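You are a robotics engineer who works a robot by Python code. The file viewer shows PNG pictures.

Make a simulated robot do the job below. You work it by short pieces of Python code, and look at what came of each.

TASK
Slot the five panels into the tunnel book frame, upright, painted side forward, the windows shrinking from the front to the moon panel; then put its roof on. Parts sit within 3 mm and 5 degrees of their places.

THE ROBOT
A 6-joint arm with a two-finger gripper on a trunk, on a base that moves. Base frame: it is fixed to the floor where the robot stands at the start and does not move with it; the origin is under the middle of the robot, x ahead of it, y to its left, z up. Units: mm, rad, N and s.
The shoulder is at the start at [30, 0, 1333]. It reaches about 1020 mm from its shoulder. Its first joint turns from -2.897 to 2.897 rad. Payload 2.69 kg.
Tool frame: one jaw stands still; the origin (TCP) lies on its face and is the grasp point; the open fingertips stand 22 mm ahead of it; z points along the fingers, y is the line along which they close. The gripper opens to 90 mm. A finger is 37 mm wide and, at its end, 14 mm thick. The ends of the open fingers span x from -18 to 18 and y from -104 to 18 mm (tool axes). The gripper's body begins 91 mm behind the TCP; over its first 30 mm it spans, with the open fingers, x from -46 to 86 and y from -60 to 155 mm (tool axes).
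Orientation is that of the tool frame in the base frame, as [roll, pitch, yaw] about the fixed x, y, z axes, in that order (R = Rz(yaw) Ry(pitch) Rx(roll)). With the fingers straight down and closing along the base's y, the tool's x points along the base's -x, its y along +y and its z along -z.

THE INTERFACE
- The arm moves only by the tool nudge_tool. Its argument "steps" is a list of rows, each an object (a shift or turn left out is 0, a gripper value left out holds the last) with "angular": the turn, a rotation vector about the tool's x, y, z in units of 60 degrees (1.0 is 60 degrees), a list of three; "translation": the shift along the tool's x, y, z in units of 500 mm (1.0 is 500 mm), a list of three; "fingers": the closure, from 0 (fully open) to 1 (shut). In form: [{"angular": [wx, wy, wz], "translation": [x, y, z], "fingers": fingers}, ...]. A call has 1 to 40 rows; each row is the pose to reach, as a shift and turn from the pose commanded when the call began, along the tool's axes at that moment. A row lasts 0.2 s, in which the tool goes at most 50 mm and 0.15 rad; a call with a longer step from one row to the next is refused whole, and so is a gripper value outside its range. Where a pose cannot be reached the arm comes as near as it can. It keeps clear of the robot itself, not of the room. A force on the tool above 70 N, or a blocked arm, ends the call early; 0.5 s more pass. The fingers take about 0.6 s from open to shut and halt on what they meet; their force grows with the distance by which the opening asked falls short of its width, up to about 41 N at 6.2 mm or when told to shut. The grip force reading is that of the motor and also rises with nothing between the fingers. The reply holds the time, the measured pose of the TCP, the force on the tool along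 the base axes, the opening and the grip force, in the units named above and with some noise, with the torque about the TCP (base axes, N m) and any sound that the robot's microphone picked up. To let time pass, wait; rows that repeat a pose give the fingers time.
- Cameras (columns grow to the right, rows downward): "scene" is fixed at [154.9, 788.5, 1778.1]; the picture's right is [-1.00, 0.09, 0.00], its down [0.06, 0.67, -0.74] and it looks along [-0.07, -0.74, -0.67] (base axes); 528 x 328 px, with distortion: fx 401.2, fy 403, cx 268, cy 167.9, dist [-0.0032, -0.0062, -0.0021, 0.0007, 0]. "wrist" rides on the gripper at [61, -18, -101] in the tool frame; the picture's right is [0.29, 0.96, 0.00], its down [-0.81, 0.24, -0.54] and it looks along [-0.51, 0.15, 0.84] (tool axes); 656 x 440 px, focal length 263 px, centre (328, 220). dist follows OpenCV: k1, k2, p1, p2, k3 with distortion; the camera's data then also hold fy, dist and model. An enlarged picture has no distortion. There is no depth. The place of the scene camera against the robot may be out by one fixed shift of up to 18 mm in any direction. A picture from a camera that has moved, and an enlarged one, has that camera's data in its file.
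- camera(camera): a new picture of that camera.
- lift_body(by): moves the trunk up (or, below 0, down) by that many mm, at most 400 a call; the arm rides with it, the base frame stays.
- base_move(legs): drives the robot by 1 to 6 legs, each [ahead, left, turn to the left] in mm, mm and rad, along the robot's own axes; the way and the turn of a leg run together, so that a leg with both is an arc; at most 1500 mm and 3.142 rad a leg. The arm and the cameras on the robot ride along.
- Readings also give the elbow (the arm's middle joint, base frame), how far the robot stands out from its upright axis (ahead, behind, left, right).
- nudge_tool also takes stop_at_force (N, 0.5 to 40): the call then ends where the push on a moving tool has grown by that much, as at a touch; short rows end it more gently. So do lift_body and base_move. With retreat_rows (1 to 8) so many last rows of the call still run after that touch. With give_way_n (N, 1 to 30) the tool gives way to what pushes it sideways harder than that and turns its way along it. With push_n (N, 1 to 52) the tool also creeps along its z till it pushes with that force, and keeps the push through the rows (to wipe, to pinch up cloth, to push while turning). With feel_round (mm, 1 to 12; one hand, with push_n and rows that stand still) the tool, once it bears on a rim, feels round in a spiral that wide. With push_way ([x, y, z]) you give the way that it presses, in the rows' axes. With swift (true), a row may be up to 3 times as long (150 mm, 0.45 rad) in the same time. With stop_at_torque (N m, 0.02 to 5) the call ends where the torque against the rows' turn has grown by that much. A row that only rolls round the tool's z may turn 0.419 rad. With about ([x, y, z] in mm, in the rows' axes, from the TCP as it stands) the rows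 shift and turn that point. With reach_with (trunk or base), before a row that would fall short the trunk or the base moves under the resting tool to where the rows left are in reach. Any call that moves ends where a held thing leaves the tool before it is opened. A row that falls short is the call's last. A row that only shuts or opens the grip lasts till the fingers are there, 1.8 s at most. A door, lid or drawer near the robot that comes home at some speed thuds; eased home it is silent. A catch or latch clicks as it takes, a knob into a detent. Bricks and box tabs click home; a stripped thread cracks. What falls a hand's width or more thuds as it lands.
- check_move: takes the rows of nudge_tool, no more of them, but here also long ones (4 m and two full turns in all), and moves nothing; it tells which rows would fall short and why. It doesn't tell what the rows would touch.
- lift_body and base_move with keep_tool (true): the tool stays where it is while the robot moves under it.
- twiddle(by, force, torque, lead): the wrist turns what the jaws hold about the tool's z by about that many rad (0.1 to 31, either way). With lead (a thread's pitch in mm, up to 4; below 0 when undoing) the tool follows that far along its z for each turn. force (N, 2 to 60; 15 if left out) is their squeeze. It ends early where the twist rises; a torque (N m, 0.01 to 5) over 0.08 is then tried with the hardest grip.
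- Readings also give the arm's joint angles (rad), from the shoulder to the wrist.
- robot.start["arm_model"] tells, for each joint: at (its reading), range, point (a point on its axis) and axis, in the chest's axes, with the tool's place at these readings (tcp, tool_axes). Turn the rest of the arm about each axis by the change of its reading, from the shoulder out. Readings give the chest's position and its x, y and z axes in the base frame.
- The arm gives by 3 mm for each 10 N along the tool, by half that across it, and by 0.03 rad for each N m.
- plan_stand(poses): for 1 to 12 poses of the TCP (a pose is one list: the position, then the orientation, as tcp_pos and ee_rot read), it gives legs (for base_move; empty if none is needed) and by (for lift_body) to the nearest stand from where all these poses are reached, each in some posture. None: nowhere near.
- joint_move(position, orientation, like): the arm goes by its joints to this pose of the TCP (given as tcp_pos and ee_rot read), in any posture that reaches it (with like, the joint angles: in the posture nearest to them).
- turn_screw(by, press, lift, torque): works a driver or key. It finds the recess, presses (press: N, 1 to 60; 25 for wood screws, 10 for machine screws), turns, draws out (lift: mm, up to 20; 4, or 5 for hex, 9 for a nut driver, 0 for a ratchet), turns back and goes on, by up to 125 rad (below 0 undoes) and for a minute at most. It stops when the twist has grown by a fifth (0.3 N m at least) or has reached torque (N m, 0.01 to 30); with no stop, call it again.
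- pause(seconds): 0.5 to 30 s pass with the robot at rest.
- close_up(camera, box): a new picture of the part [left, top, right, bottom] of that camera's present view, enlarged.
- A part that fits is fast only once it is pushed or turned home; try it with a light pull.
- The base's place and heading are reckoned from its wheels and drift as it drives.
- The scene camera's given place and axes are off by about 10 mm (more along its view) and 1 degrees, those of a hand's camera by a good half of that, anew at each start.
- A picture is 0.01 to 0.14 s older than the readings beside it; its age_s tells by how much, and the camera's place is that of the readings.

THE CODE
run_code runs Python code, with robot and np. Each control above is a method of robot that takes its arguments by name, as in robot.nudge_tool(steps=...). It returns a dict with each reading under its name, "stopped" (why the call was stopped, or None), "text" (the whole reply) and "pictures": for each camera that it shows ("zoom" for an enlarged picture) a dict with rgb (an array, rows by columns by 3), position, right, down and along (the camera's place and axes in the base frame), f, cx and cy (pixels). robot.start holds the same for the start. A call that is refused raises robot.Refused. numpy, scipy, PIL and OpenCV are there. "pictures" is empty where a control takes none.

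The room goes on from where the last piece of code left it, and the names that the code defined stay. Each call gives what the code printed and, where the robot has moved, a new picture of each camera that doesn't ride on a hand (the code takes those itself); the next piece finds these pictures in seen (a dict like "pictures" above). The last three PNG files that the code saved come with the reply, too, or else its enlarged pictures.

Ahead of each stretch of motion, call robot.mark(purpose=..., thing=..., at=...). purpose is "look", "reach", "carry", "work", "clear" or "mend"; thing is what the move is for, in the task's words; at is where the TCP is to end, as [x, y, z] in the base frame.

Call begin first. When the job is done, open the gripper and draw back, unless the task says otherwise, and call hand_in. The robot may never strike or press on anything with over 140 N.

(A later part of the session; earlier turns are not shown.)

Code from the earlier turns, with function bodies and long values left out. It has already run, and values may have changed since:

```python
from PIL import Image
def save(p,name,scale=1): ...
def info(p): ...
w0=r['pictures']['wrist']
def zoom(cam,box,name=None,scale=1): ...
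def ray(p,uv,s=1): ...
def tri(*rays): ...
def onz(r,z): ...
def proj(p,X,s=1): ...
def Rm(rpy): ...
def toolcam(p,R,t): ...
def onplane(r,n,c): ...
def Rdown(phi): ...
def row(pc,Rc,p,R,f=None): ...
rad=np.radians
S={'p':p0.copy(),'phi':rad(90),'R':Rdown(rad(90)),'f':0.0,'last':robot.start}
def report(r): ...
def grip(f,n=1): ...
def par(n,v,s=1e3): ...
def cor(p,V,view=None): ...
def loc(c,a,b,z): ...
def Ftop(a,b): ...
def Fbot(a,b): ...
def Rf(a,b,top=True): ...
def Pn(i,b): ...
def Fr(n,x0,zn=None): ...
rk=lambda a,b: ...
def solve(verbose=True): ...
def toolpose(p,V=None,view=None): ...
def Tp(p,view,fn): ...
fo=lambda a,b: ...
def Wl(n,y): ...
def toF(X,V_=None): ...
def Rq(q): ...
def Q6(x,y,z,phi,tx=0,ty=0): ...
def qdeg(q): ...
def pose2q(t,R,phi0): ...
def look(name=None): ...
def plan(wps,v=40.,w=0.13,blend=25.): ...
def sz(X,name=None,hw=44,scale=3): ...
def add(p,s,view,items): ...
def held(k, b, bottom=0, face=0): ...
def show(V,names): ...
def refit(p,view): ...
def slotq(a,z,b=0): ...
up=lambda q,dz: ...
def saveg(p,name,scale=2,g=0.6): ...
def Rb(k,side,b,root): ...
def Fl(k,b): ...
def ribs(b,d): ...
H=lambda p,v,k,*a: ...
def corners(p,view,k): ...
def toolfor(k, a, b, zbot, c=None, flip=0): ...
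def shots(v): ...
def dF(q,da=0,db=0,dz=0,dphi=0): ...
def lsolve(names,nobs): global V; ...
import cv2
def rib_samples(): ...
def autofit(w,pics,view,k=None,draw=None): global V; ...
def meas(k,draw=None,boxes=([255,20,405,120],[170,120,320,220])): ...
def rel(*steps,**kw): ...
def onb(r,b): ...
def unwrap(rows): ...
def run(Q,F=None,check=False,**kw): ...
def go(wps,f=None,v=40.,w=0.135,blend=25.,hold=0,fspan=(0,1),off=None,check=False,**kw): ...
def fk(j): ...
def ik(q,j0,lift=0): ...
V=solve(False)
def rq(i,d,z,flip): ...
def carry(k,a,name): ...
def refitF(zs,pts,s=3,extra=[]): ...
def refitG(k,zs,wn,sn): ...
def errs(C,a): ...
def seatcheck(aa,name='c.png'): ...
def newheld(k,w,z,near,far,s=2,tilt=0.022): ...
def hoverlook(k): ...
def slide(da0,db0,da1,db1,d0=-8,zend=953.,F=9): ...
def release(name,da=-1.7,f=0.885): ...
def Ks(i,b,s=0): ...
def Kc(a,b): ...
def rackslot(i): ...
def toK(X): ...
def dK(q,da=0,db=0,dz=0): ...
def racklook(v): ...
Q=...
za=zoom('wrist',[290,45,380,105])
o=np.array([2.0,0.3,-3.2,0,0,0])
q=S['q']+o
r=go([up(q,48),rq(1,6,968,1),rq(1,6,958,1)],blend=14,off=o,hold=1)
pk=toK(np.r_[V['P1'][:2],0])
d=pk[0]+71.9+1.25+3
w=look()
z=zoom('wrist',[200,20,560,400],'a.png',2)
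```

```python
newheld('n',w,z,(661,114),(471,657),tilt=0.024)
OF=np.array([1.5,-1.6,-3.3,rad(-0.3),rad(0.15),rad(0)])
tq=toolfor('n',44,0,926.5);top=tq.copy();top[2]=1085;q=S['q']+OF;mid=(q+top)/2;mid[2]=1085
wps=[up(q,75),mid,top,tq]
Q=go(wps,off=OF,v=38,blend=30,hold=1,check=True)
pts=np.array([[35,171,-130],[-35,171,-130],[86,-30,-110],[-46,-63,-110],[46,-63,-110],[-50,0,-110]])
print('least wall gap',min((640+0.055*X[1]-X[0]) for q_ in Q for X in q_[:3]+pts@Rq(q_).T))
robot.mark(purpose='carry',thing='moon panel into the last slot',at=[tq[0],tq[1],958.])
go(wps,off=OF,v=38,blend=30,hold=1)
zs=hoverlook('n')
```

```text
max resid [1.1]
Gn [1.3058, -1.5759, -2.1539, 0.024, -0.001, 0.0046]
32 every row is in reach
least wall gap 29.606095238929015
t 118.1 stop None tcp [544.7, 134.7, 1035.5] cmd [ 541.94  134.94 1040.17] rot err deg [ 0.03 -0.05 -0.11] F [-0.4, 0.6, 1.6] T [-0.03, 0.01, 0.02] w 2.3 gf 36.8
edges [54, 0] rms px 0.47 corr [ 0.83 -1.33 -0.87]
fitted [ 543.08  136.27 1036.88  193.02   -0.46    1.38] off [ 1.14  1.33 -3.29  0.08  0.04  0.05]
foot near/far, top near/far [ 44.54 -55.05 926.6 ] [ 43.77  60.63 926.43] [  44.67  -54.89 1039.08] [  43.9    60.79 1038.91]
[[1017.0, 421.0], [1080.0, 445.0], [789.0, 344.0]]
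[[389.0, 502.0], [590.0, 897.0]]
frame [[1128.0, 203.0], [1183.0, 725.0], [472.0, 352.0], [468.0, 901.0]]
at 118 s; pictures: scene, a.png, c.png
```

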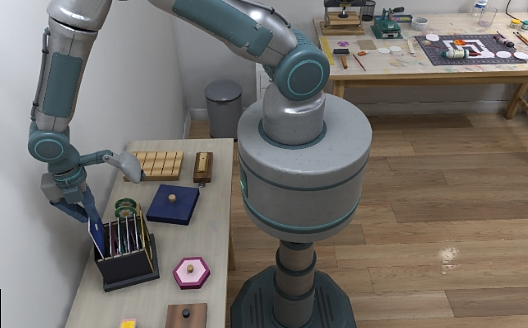

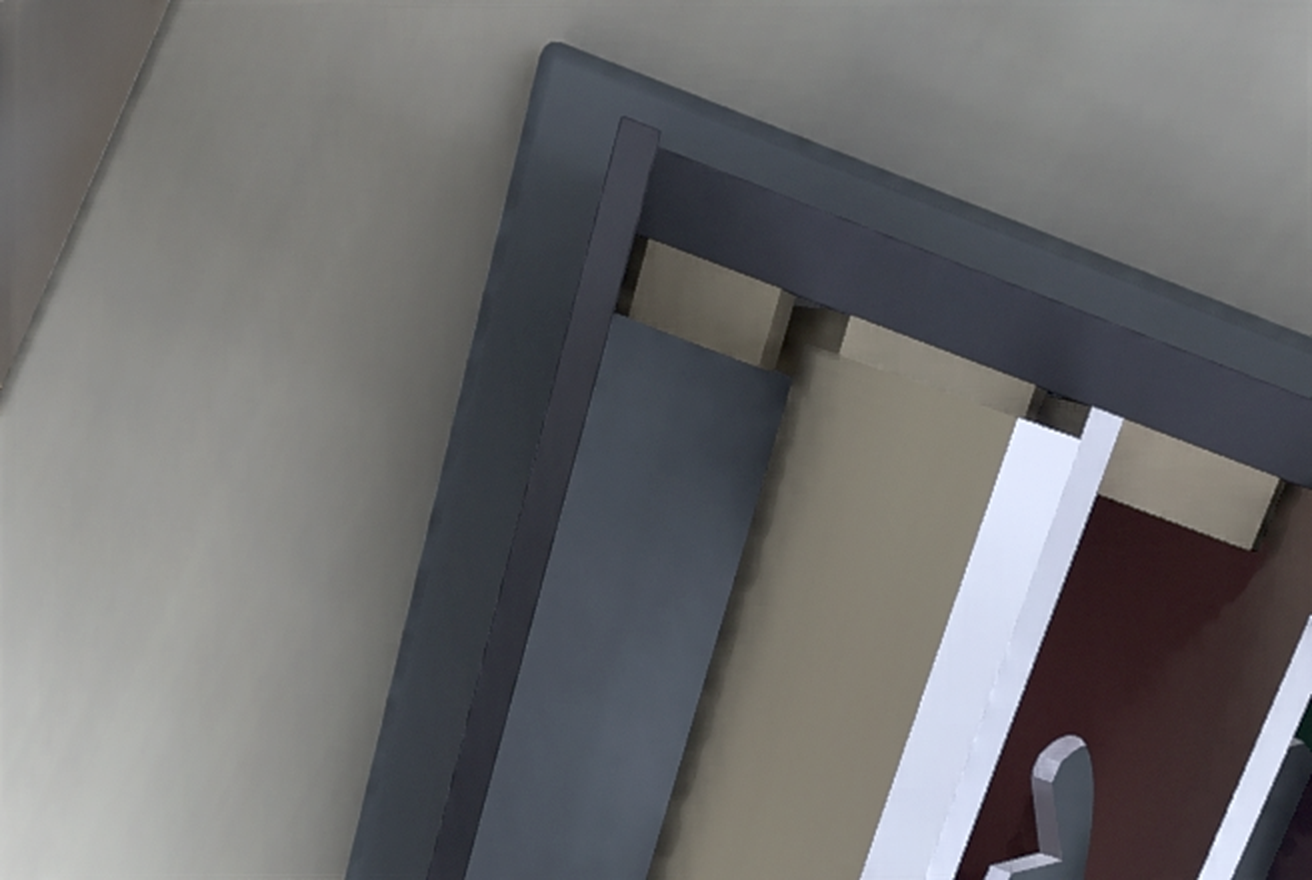

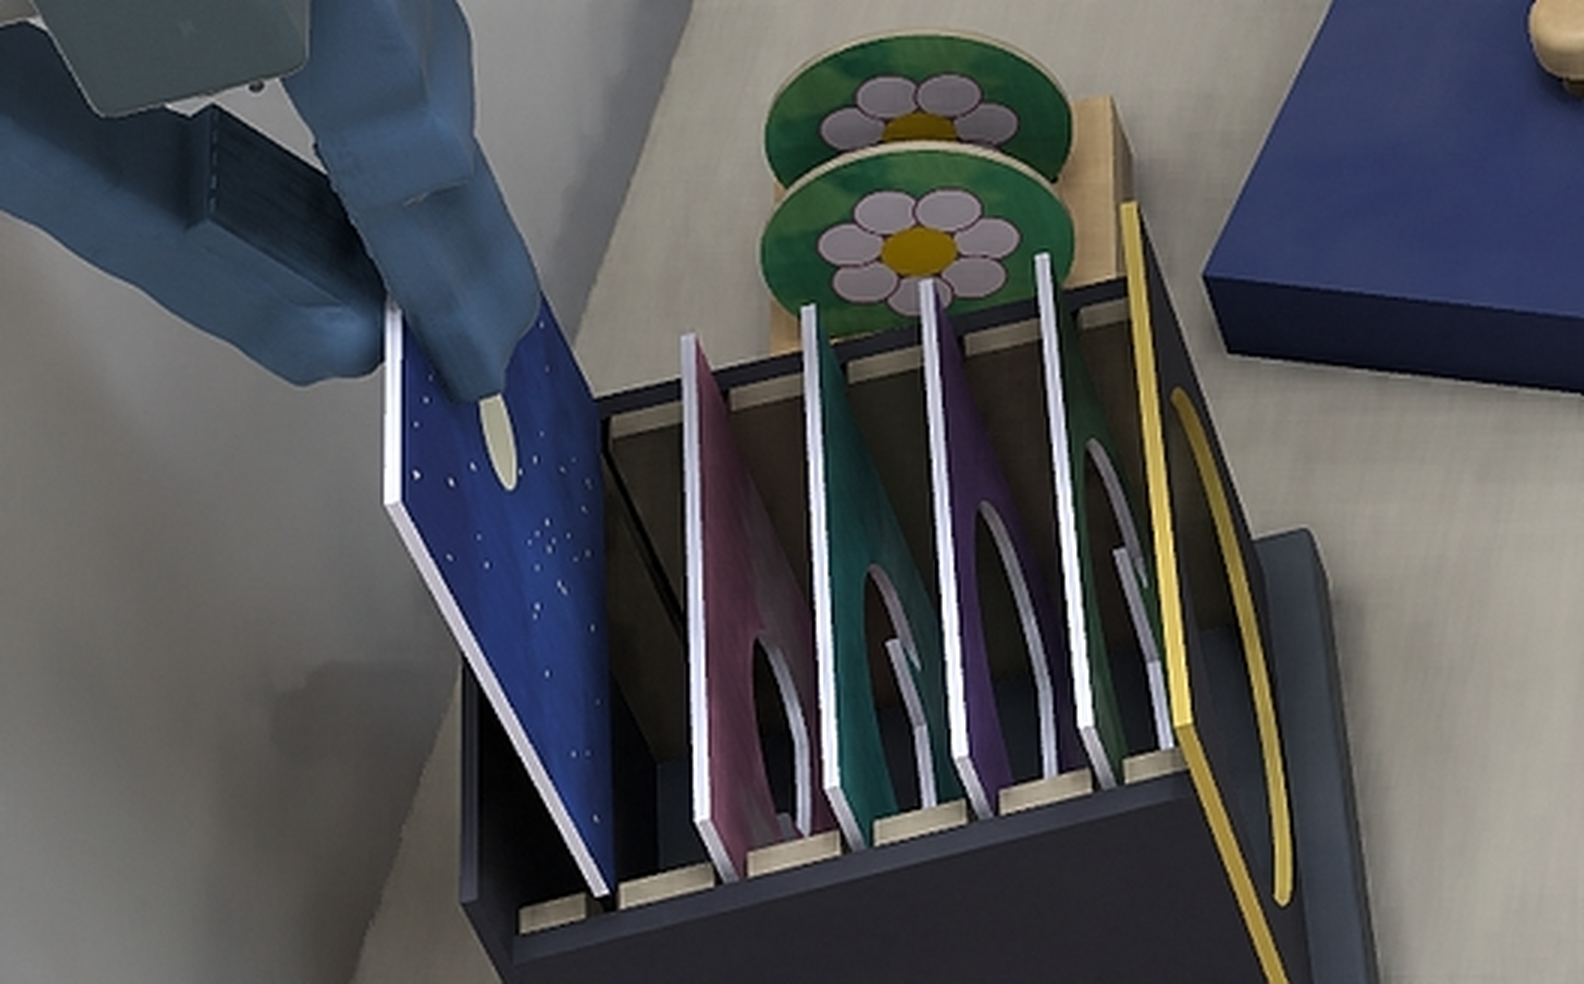

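```python
refitG('n',zs,[(1018,419),(1082,439),(805,346)],[(393,503),(602,895)])
tq=toolfor('n',44,0.7,924.0);print(qdeg(tq),qdeg(S['qa']))
go([tq],v=2,hold=1)
C=meas('n');ea,eb=errs(C,44);print(ea,eb)
saveg(S['pics'][0],'a.png',2,.75);zz=sz(loc(V['F'],40,58,925),None,28);saveg(zz,'b.png',2,0.7)
```

```text
edges [51, 0] rms px 0.47 corr [ 0.82 -1.34 -0.94]
fitted [ 543.06  136.26 1036.8   193.02   -0.46    1.38] off [ 1.12  1.32 -3.36  0.08  0.04  0.05]
max resid [1.8, 1.1, 1.4]
Gn [1.428, -1.3853, -1.8676, 0.0126, 0.0001, 0.0018]
top_near [  44.62  -55.01 1038.79]
top_far [  43.52   60.67 1038.49]
bot_near [ 43.2  -55.31 926.31]
bot_far [ 42.11  60.37 926.02]
scene only: top far [  44.68   56.87 1034.22] foot far [ 43.12  56.88 921.56]
[ 543.48  134.2  1034.64  192.47   -0.15    0.71] [ 543.06  136.26 1036.8   193.02   -0.46    1.38]
t 119.1 stop None tcp [543.7, 131.1, 1034.1] cmd [ 542.36  132.87 1038.  ] rot err deg [0.11 0.24 0.03] F [0.5, -0.1, 0.1] T [-0.02, -0.04, -0.03] w 2.3 gf 36.8
edges [39, 0] rms px 0.52 corr [-0.36 -2.38 -0.78]
fitted [ 543.54  132.52 1035.14  192.54   -0.1     0.93] off [ 1.18 -0.35 -2.86  0.15  0.1   0.27]
foot near/far, top near/far [ 43.36 -58.59 924.4 ] [ 43.23  57.09 924.6 ] [  43.77  -58.79 1036.88] [  43.64   56.89 1037.09]
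-0.7046389921292757 -0.750852147024883
at 119 s; pictures: scene, a.png, b.png
```

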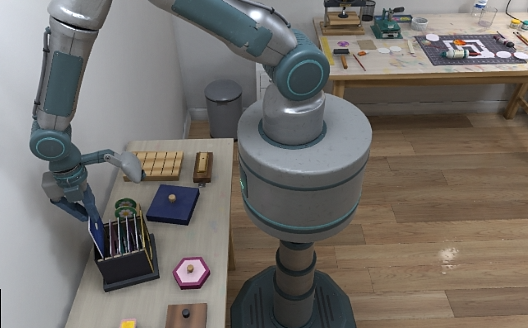

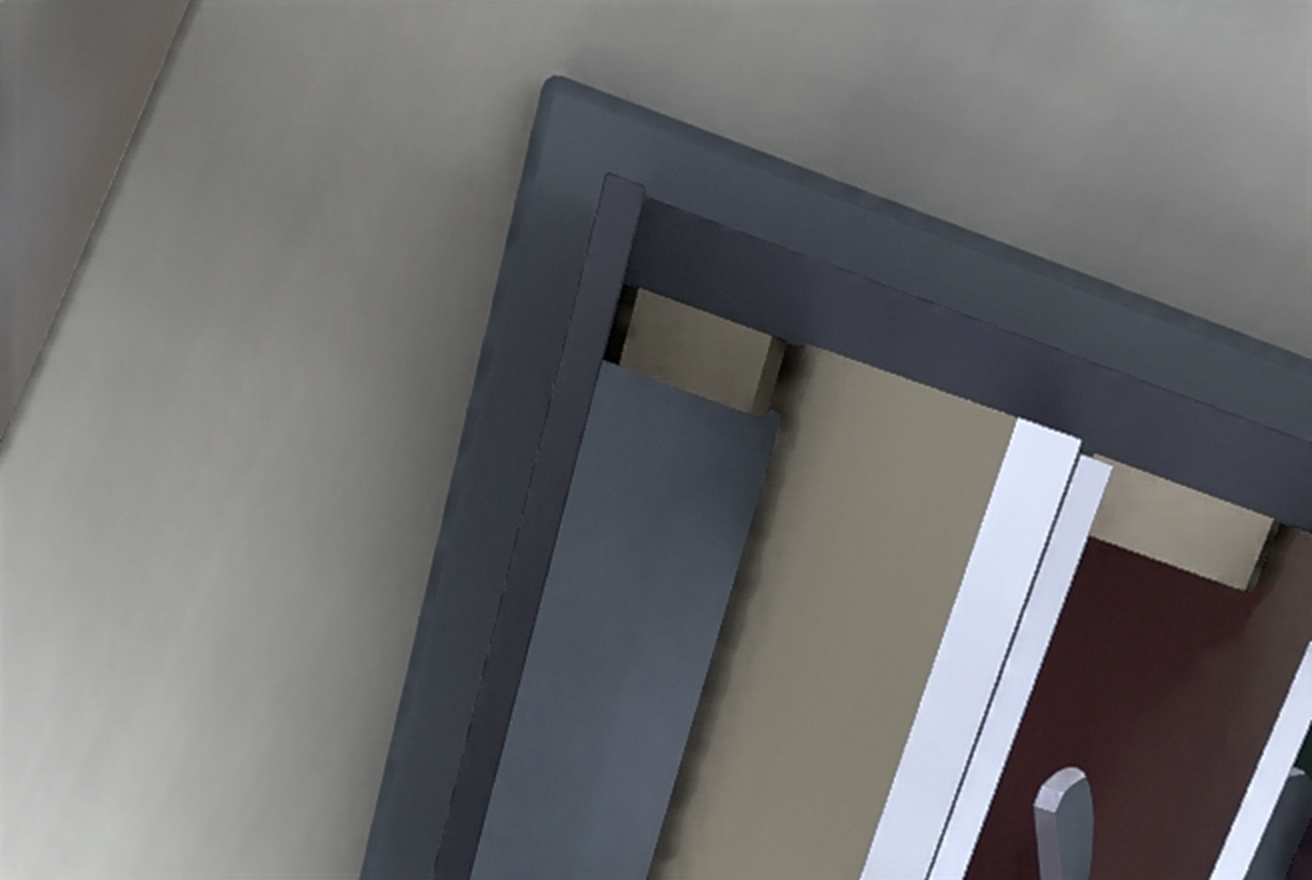

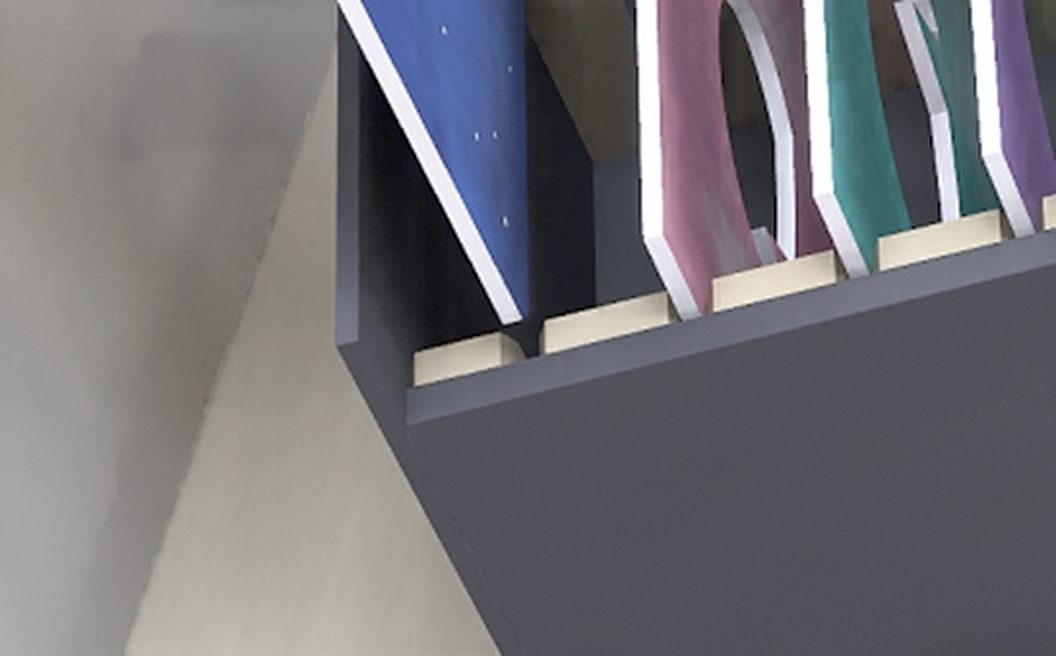

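```python
r=slide(0.2,0.35,0.0,0.5,d0=-6,zend=958.5,F=12);C=meas('n','a.png')
```

```text
t 123.8 stop None tcp [544.3, 132.2, 959.1] cmd [542.25 133.36 961.36] rot err deg [ 0.09 -0.18  0.08] F [-0.3, 0.0, -0.5] T [0.01, 0.06, 0.01] w 2.3 gf 36.6
edges [23, 0] rms px 0.29 corr [-0.03 -0.23 -2.11]
fitted [542.48 132.87 957.21 192.51  -0.04   0.48] off [ 0.23 -0.49 -4.14  0.12  0.15 -0.18]
foot near/far, top near/far [ 43.24 -58.11 846.53] [ 43.17  57.57 846.64] [ 42.77 -58.22 959.01] [ 42.69  57.46 959.12]
at 124 s; pictures: scene, a.png
```

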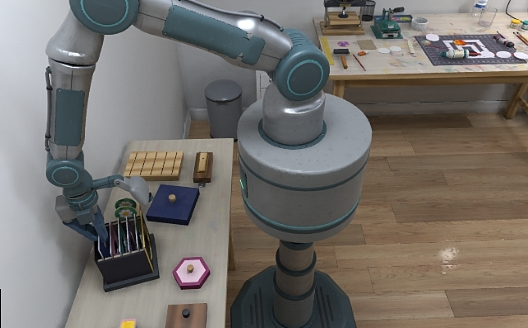

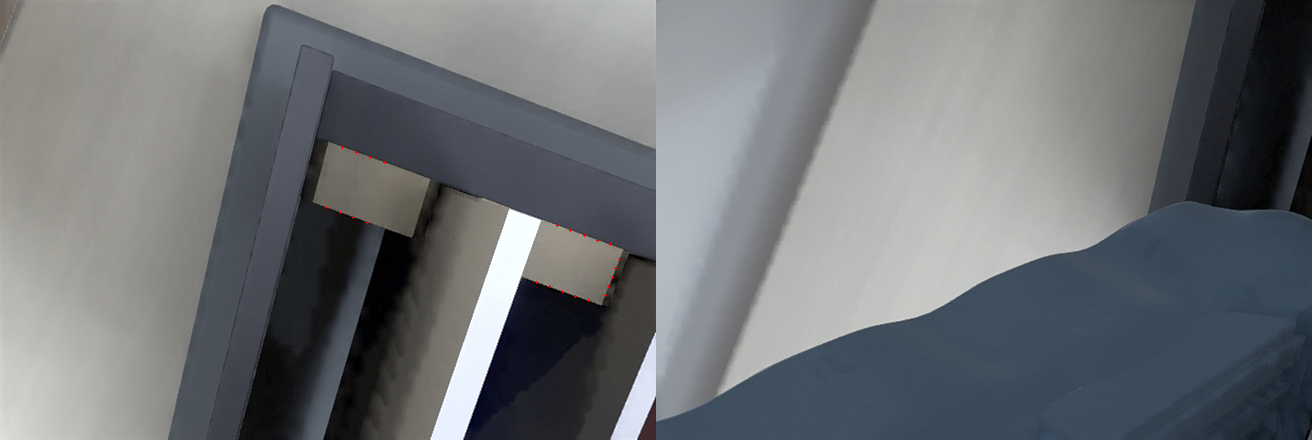

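```python
release('moon panel',-2.8,0.9);zs=seatcheck([-44,-22,0,22,44])
zroof=sz([397,-81,835],'b.png',36,3)
```

```text
t 125.1 stop None tcp [541.0, 130.7, 958.7] cmd [539.52 132.76 961.36] rot err deg [-0.02 -0.2   0.08] F [1.1, 0.2, 0.3] T [0.0, 0.0, 0.0] w 8.3 gf 0.2
-44 [[1037.0, 140.0], [1084.0, 663.0]]
-22 [[907.0, 170.0], [944.0, 698.0]]
0 [[776.0, 200.0], [802.0, 732.0]]
22 [[644.0, 230.0], [660.0, 767.0]]
44 [[511.0, 261.0], [516.0, 803.0]]
frame [[1132.0, 86.0], [1192.0, 664.0], [406.0, 251.0], [402.0, 859.0]]
at 125 s; pictures: scene, c.png, b.png
```

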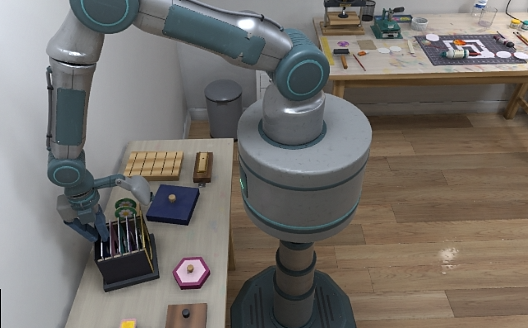

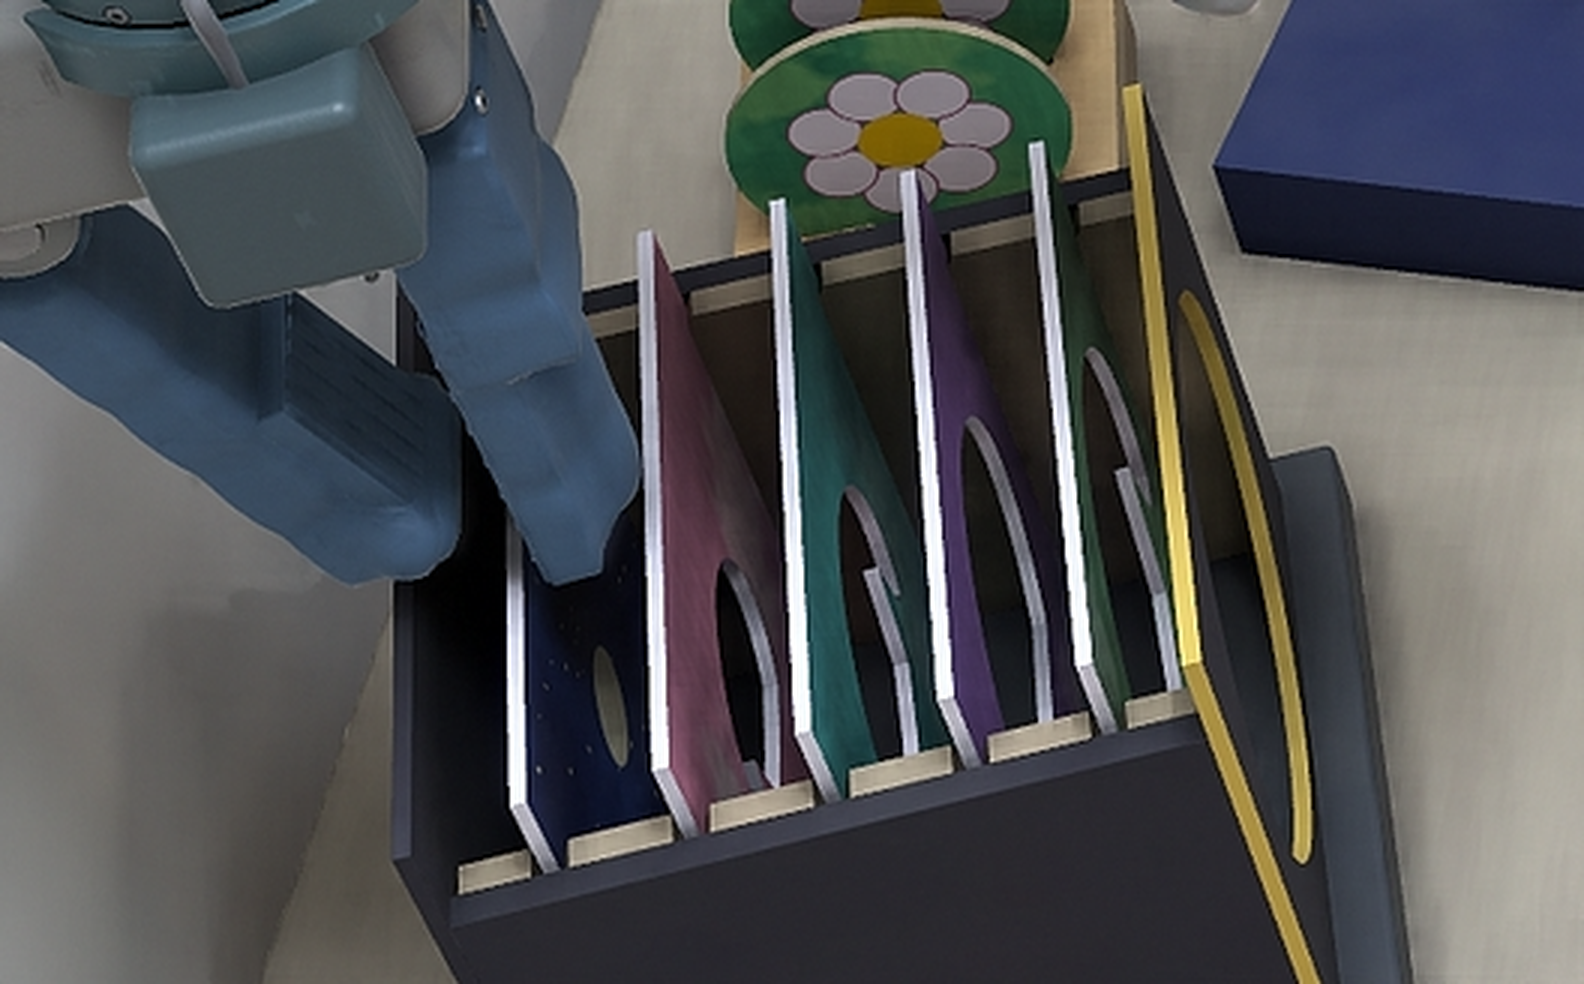

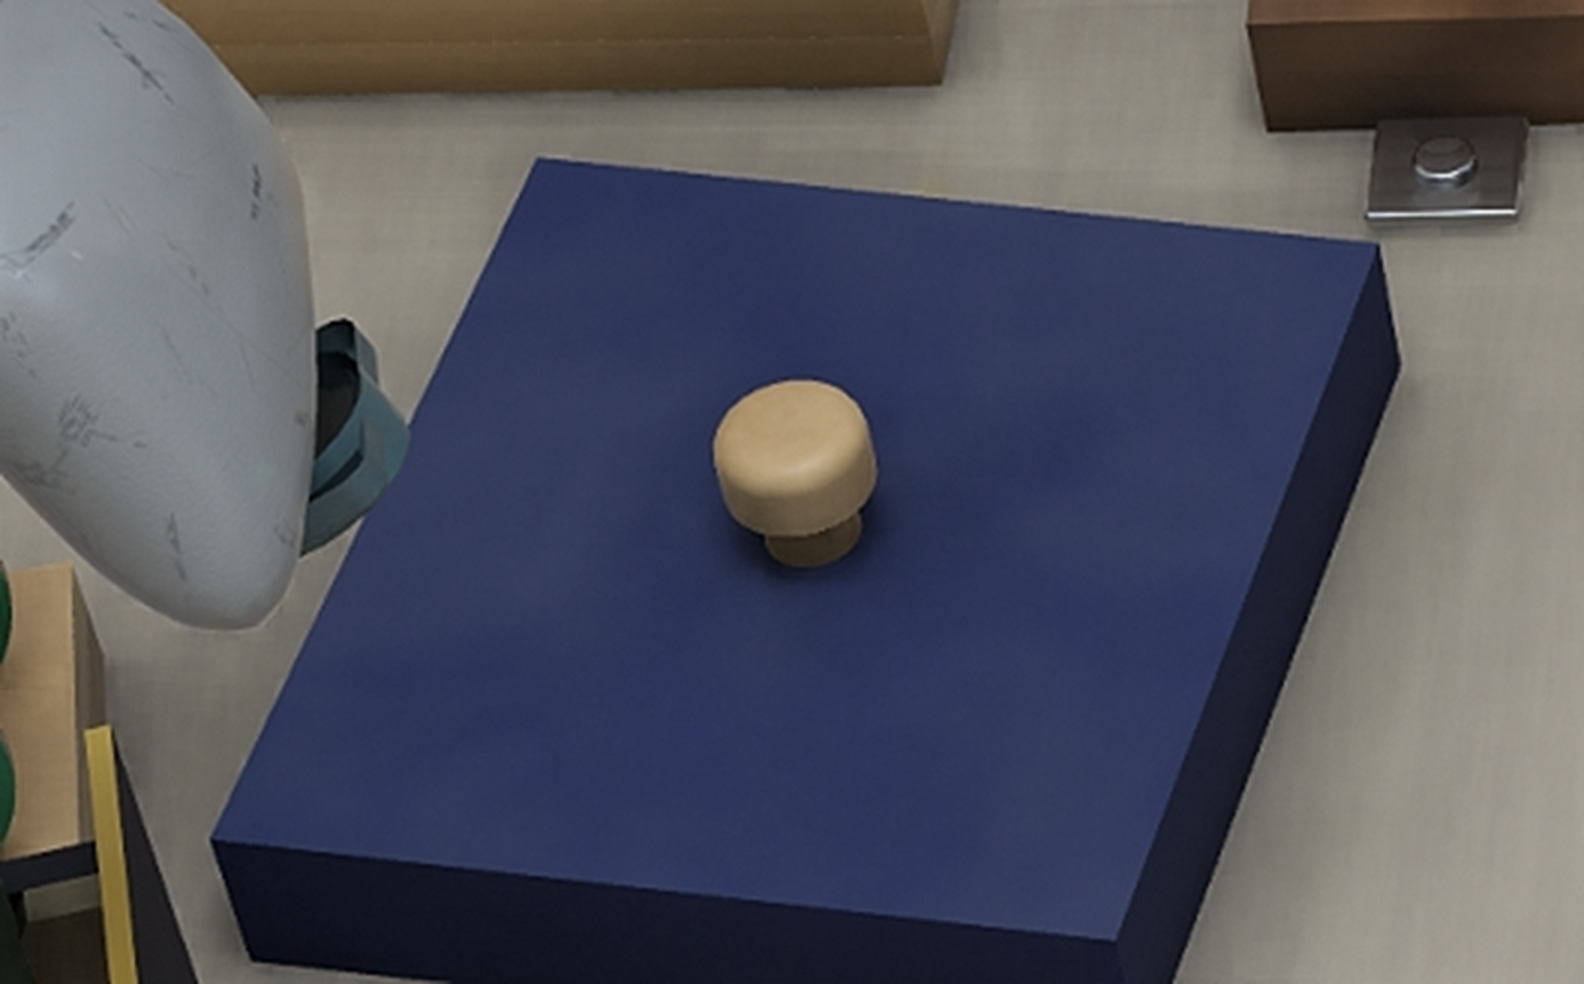

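```python
c=cor(zroof,V);print('roof corners',proj(c,np.array([Rf(*k)(V) for k in[(1,-1),(-1,-1),(1,1),(-1,1)]]),3).round().tolist());show(V,['roof','roofd'])
im=np.array(Image.fromarray(zroof['rgb']).resize((1584,984),Image.LANCZOS));th=np.linspace(0,2*np.pi,60)
def circ(x,y,z,r): return np.stack([x+r*np.cos(th),y+r*np.sin(th),z+0*th],1)
x,y,_,z0=V['roof']
for dz,r_,col in[(0,7.5,(255,0,0)),(12,12,(0,255,0)),(22,12,(255,0,0)),(24,10,(0,255,255))]:
    for u in proj(c,circ(x,y,z0+dz,r_),3): cv2.circle(im,(int(u[0]),int(u[1])),1,col,-1)
Image.fromarray(im[340:620,640:960]).resize((960,840),Image.LANCZOS).save('a.png')
zd=zoom('scene',[200,80,400,270]);im=np.array(Image.fromarray(zd['rgb']).resize((1056,656),Image.LANCZOS))
for z_,r_,col in[(1150,160,(255,0,0)),(980,160,(0,255,0))]:
    for u in proj(cor(zd,V),circ(3,-2,z_,r_),2): cv2.circle(im,(int(u[0]),int(u[1])),2,col,-1)
Image.fromarray(im).save('b.png');look('c.png')
print('table front edge',onz(ray(cor(w0,V,'0'),(319,17)),800.7),onz(ray(cor(w0,V,'0'),(655,172)),800.7))
ph=180+np.degrees(V['roof'][2]);g=loc(V['roof'],-14,0,0)
go([up(S['q']+S['off'],40),Q6(g[0],g[1],985,ph),Q6(g[0],g[1],856,ph)],check=True,v=20);
```

```text
roof corners [[540.0, 159.0], [1379.0, 244.0], [215.0, 839.0], [1118.0, 939.0]]
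roof [396.4782, -81.3214, -0.2313, 827.0252]
roofd [65.8674, 67.8766]
actual [539.2  132.89 960.31 192.55  -0.15   0.46] off [-0.32  0.13 -1.05  0.16  0.04 -0.2 ]
table front edge [ 198.  -416.7  800.7] [233.61 213.27 800.7 ]
24 every row is in reach
at 125 s; pictures: scene, a.png, b.png, c.png
```

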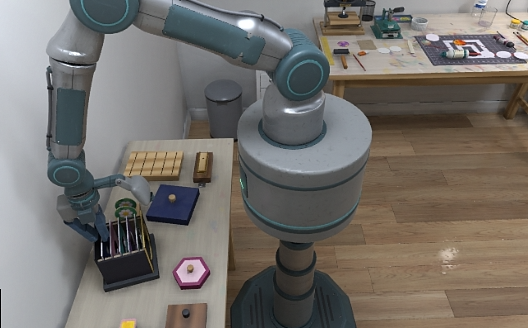

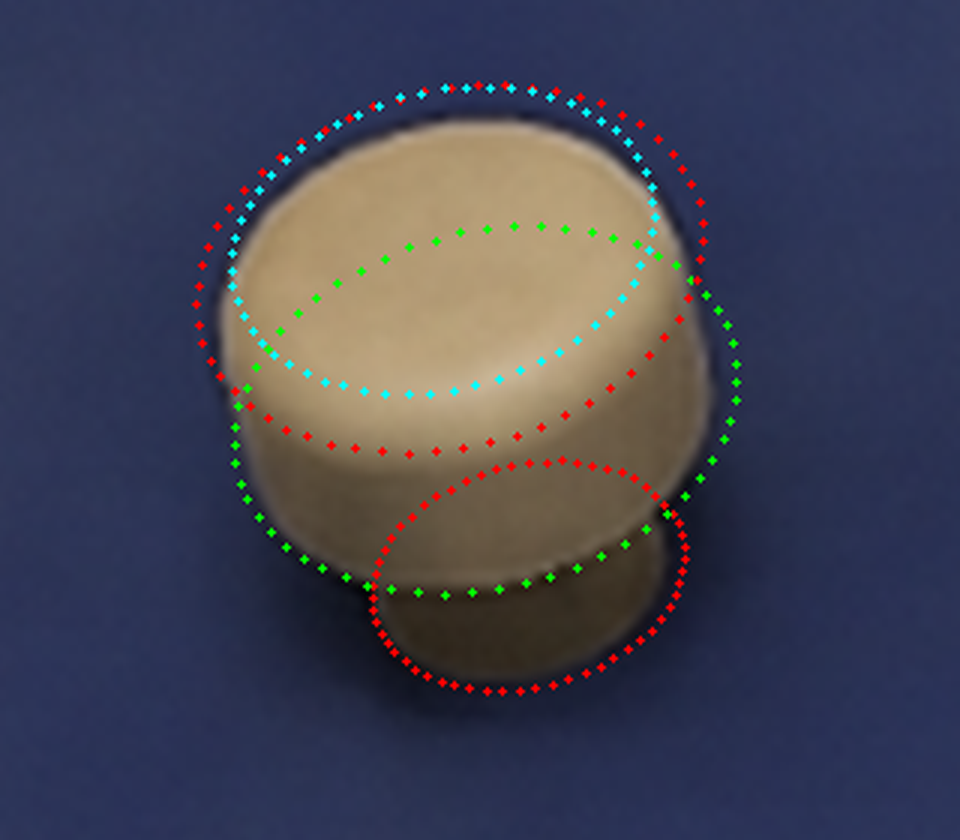

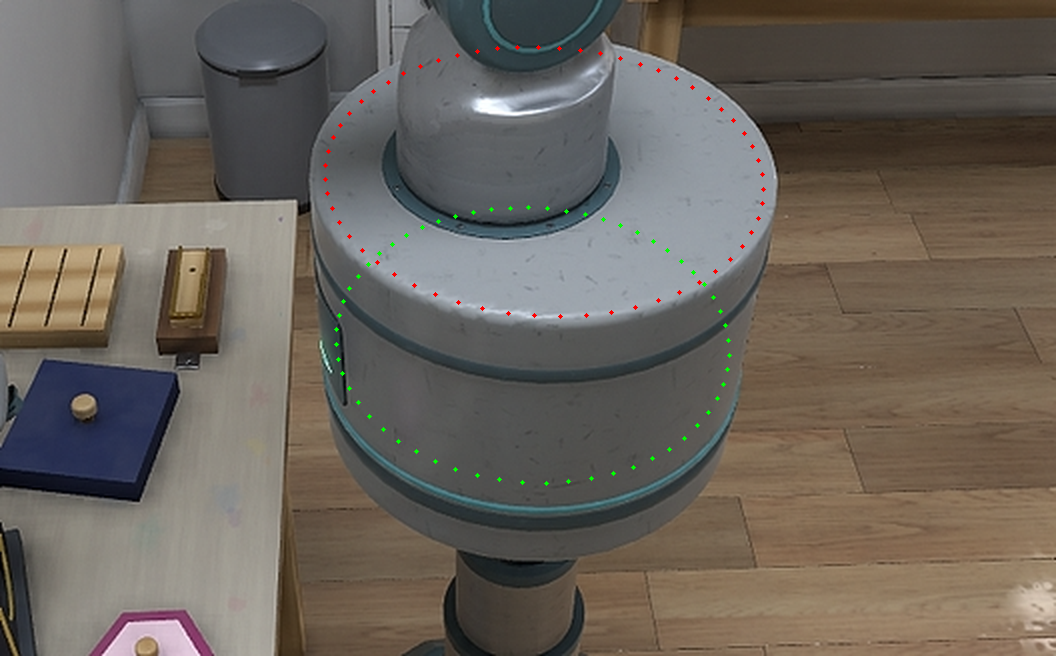

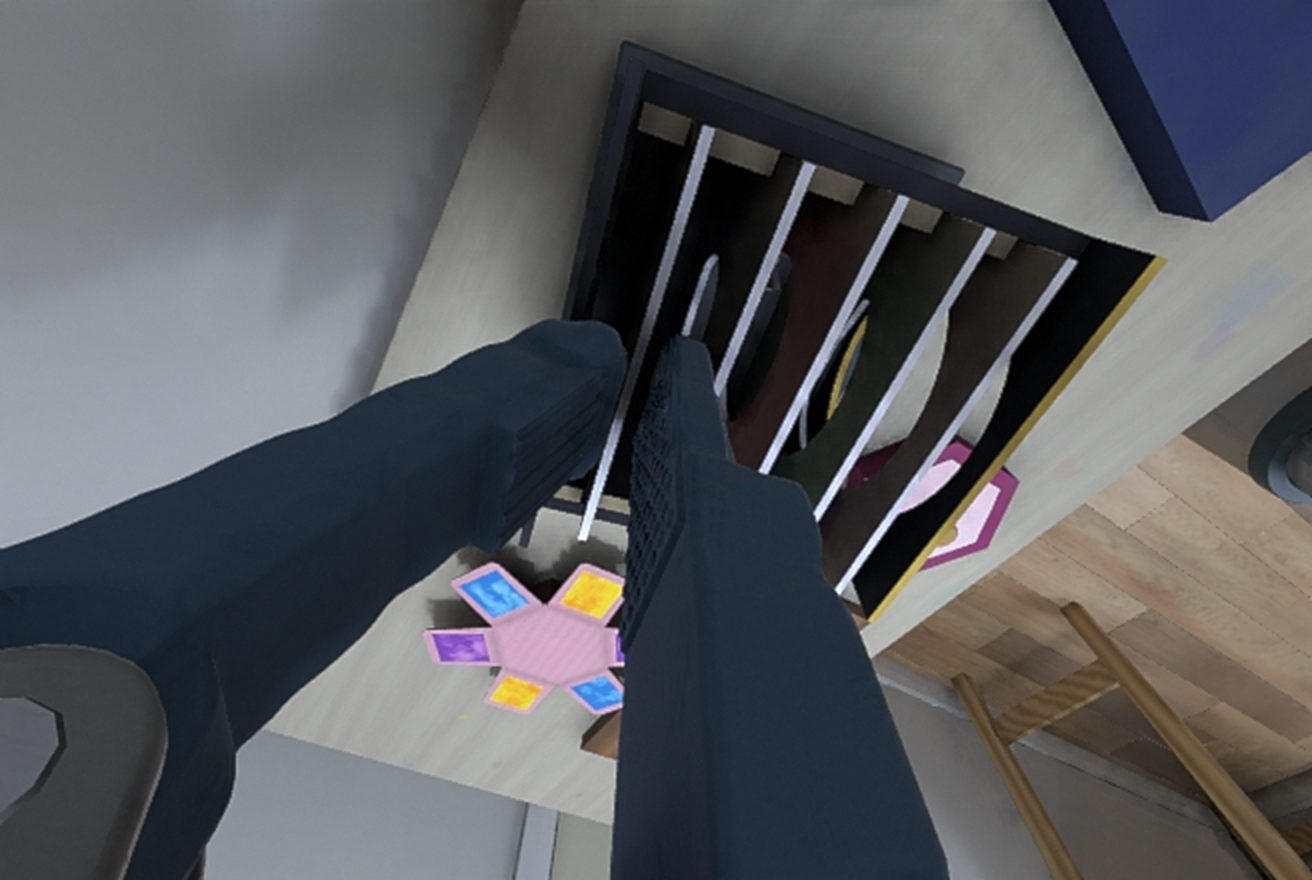

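```python
PH=160.
def knobq(d,z): 
    return Q6(V['roof'][0]+d*np.cos(rad(PH)),V['roof'][1]+d*np.sin(rad(PH)),z,PH)
robot.mark(purpose='reach',thing="roof's knob",at=list(knobq(11.3,855)[:3]))
o=np.array([1.3,0,-3.2,0,rad(.1),0])
r=go([up(S['q']+o,45),knobq(16,1037)],off=o,f=0.62,fspan=(0.35,0.9),blend=28);print(r['joint angles'])
r=robot.lift_body(by=-150);S['q'][2]-=150;S['p']=S['q'][:3].copy();report(r);print(r['joint angles'],r['chest position'])
w=look();z=zoom('wrist',[130,0,590,310],'a.png',2)
print(proj(cor(z,V,'x'),np.array([Rf(*k)(V) for k in[(1,-1),(-1,-1),(1,1),(-1,1)]]),2).round().tolist())
zs=sz([397,-81,850],'b.png',45,3)
```

```text
t 128.3 stop None tcp [381.0, -76.2, 1034.4] cmd [ 380.14  -75.85 1040.2 ] rot err deg [ 0.3  -0.11 -0.01] F [0.0, -0.2, 0.1] T [-0.03, -0.01, 0.0] w 34.3 gf 0.1
[0.218, 0.621, 0.0, 2.393, 0.031, 0.122, -1.473]
t 130.7 stop None tcp [381.4, -77.6, 884.6] cmd [380.14 -75.85 890.2 ] rot err deg [ 0.3  -0.11 -0.01] F [-0.2, 0.1, -0.1] T [0.01, 0.01, 0.0] w 34.3 gf 0.0
[0.216, 0.62, 0.0, 2.393, 0.031, 0.124, -1.471] [2.7, -0.4, 1182.3]
actual [380.2  -75.58 886.67 160.14   0.14  -0.16] off [ 0.06  0.27 -3.53  0.14  0.24 -0.16]
[[137.0, -11.0], [899.0, 160.0], [202.0, 659.0], [694.0, 731.0]]
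at 131 s; pictures: scene, a.png, b.png
```

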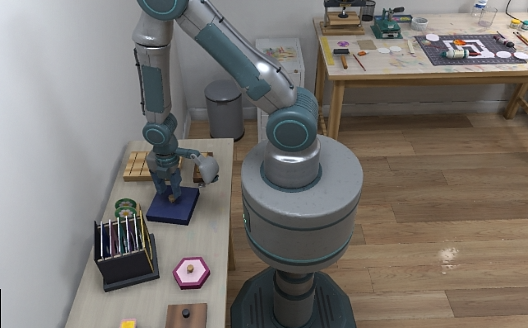

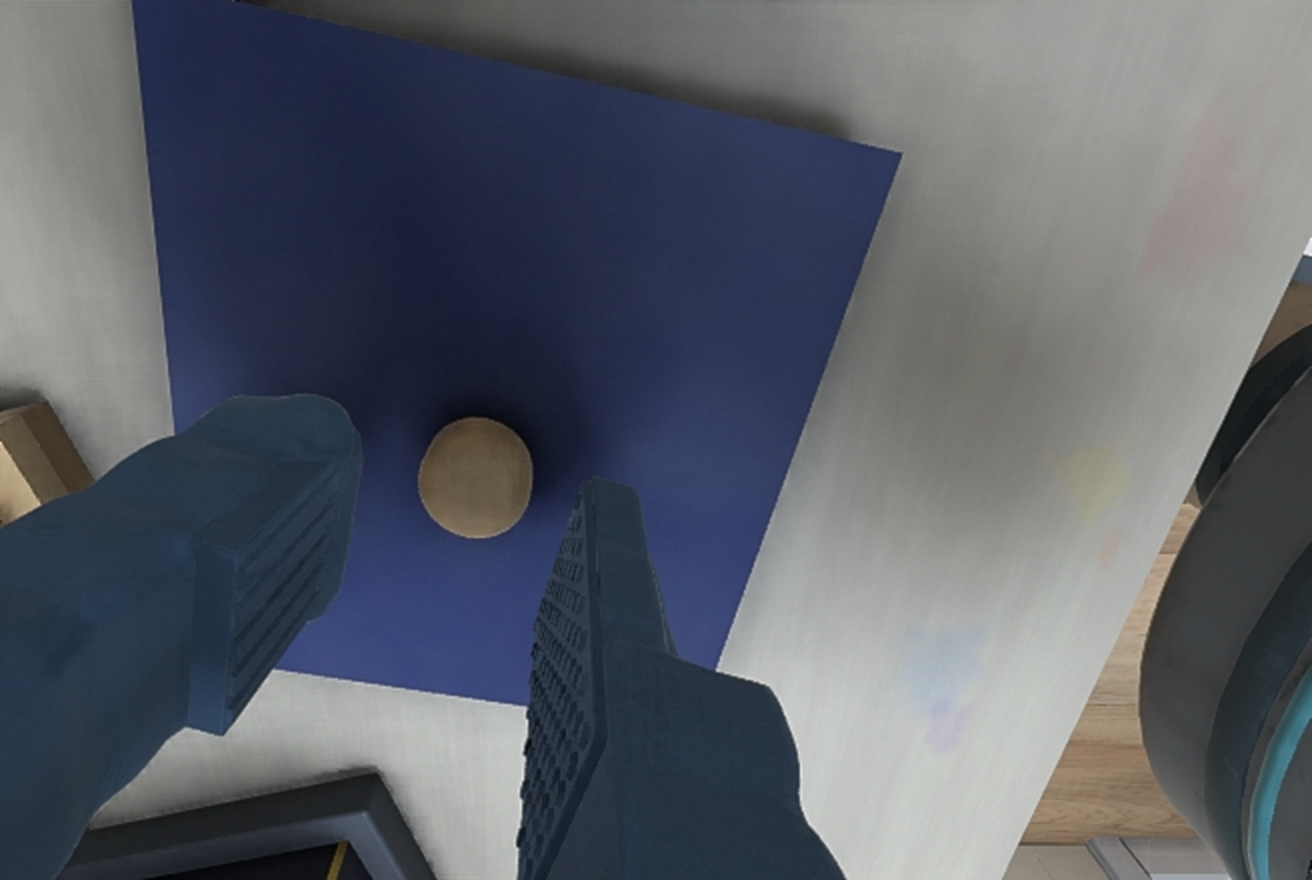

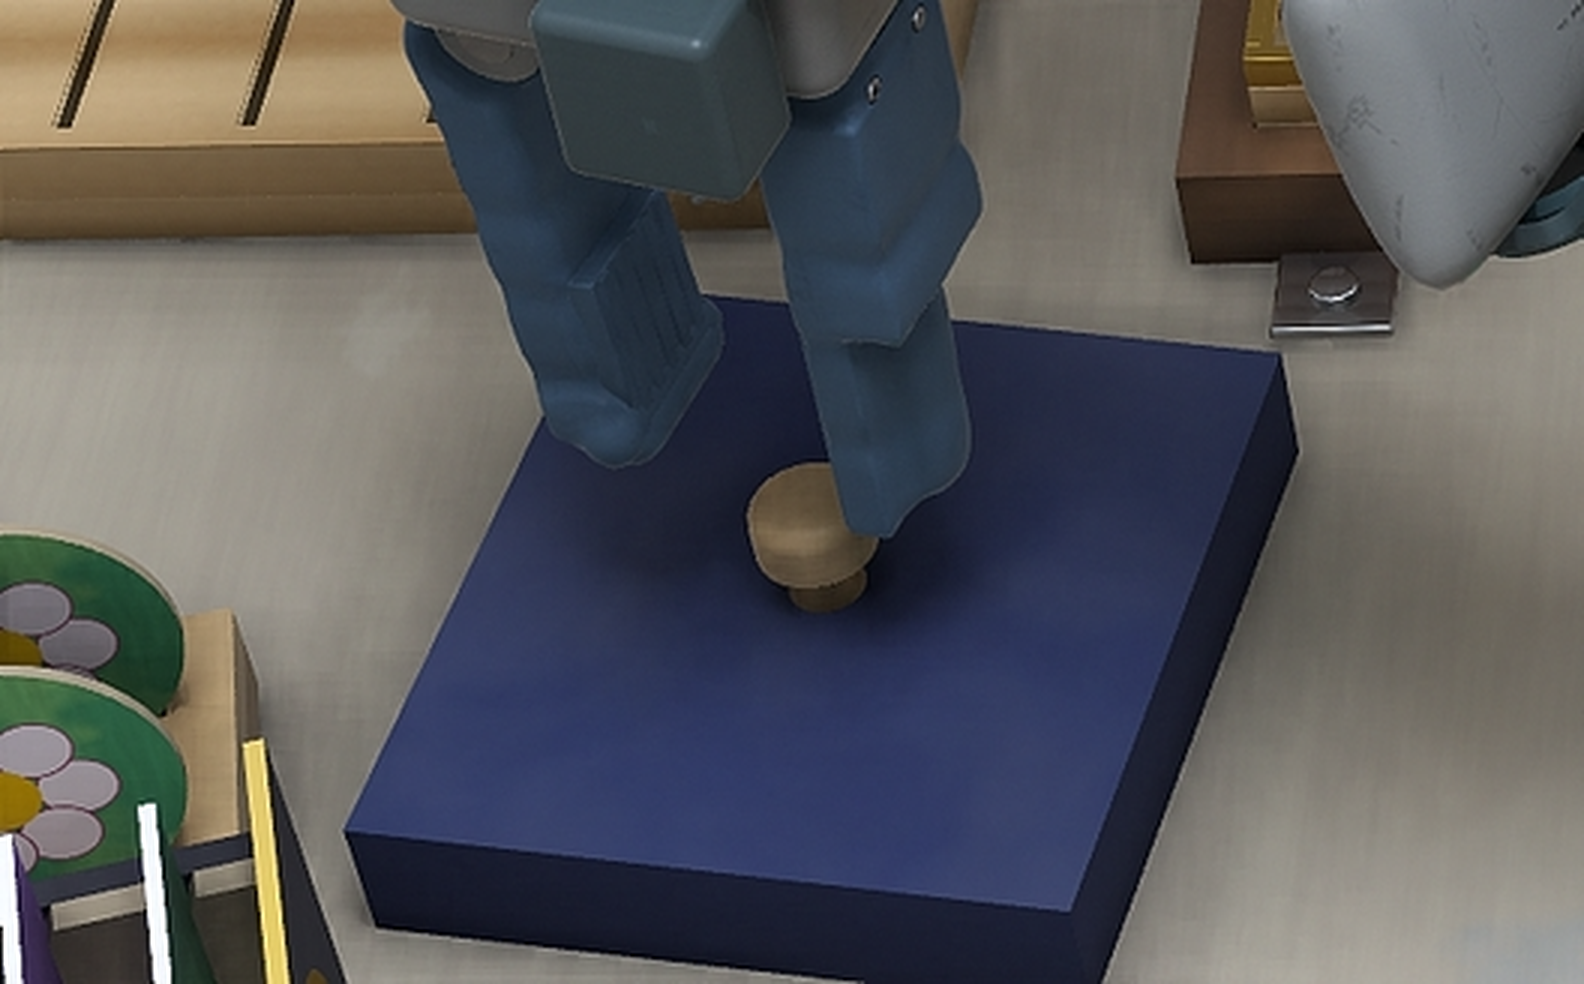

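```python
add(z,2,'r0',[(Rf(-1,-1),(902,153)),(lambda V:loc(V['roof'],0,0,V['roof'][3]+16.5),(476,477))])
add(zs,3,None,[(Tp(w,'r0',fo(-1,0)),(849,530)),(Tp(w,'r0',fo(-1,1)),(891,538))])
lsolve(['vtr0','vrr0'],2);refit(w,'r0')
r=go([knobq(15.5,866),knobq(11.3,855.3)],v=9,blend=4);print(r['joint angles'])
grip(1.0)
w=look('c.png');z=zoom('wrist',[130,0,590,310],'a.png',2)
zs=sz([397,-81,850],'b.png',45,3)
```

```text
max resid [1.8, 3.0]
fitted [379.91 -74.39 886.03 160.18   0.16  -0.18] off [-0.23  1.46 -4.17  0.18  0.26 -0.18]
t 132.1 stop None tcp [387.1, -79.9, 853.3] cmd [386.09 -78.91 859.47] rot err deg [ 0.2   0.   -0.17] F [-0.6, -0.7, 0.2] T [0.01, 0.0, 0.02] w 34.3 gf 0.0
[0.218, 0.716, 0.0, 2.353, -0.016, 0.073, -1.419]
t 132.9 stop None tcp [387.4, -79.8, 853.9] cmd [386.09 -78.91 859.47] rot err deg [ 0.26  0.16 -0.06] F [-0.2, 0.2, 2.3] T [0.09, 0.11, 0.0] w 19.5 gf 41.0
    ['mean force: [0.15, -0.13, 0.88]']
actual [387.77 -78.65 854.67 159.89   0.17   0.3 ] off [ 1.68  0.27 -4.8   0.06  0.43  0.12]
at 133 s; pictures: scene, c.png, a.png, b.png
```

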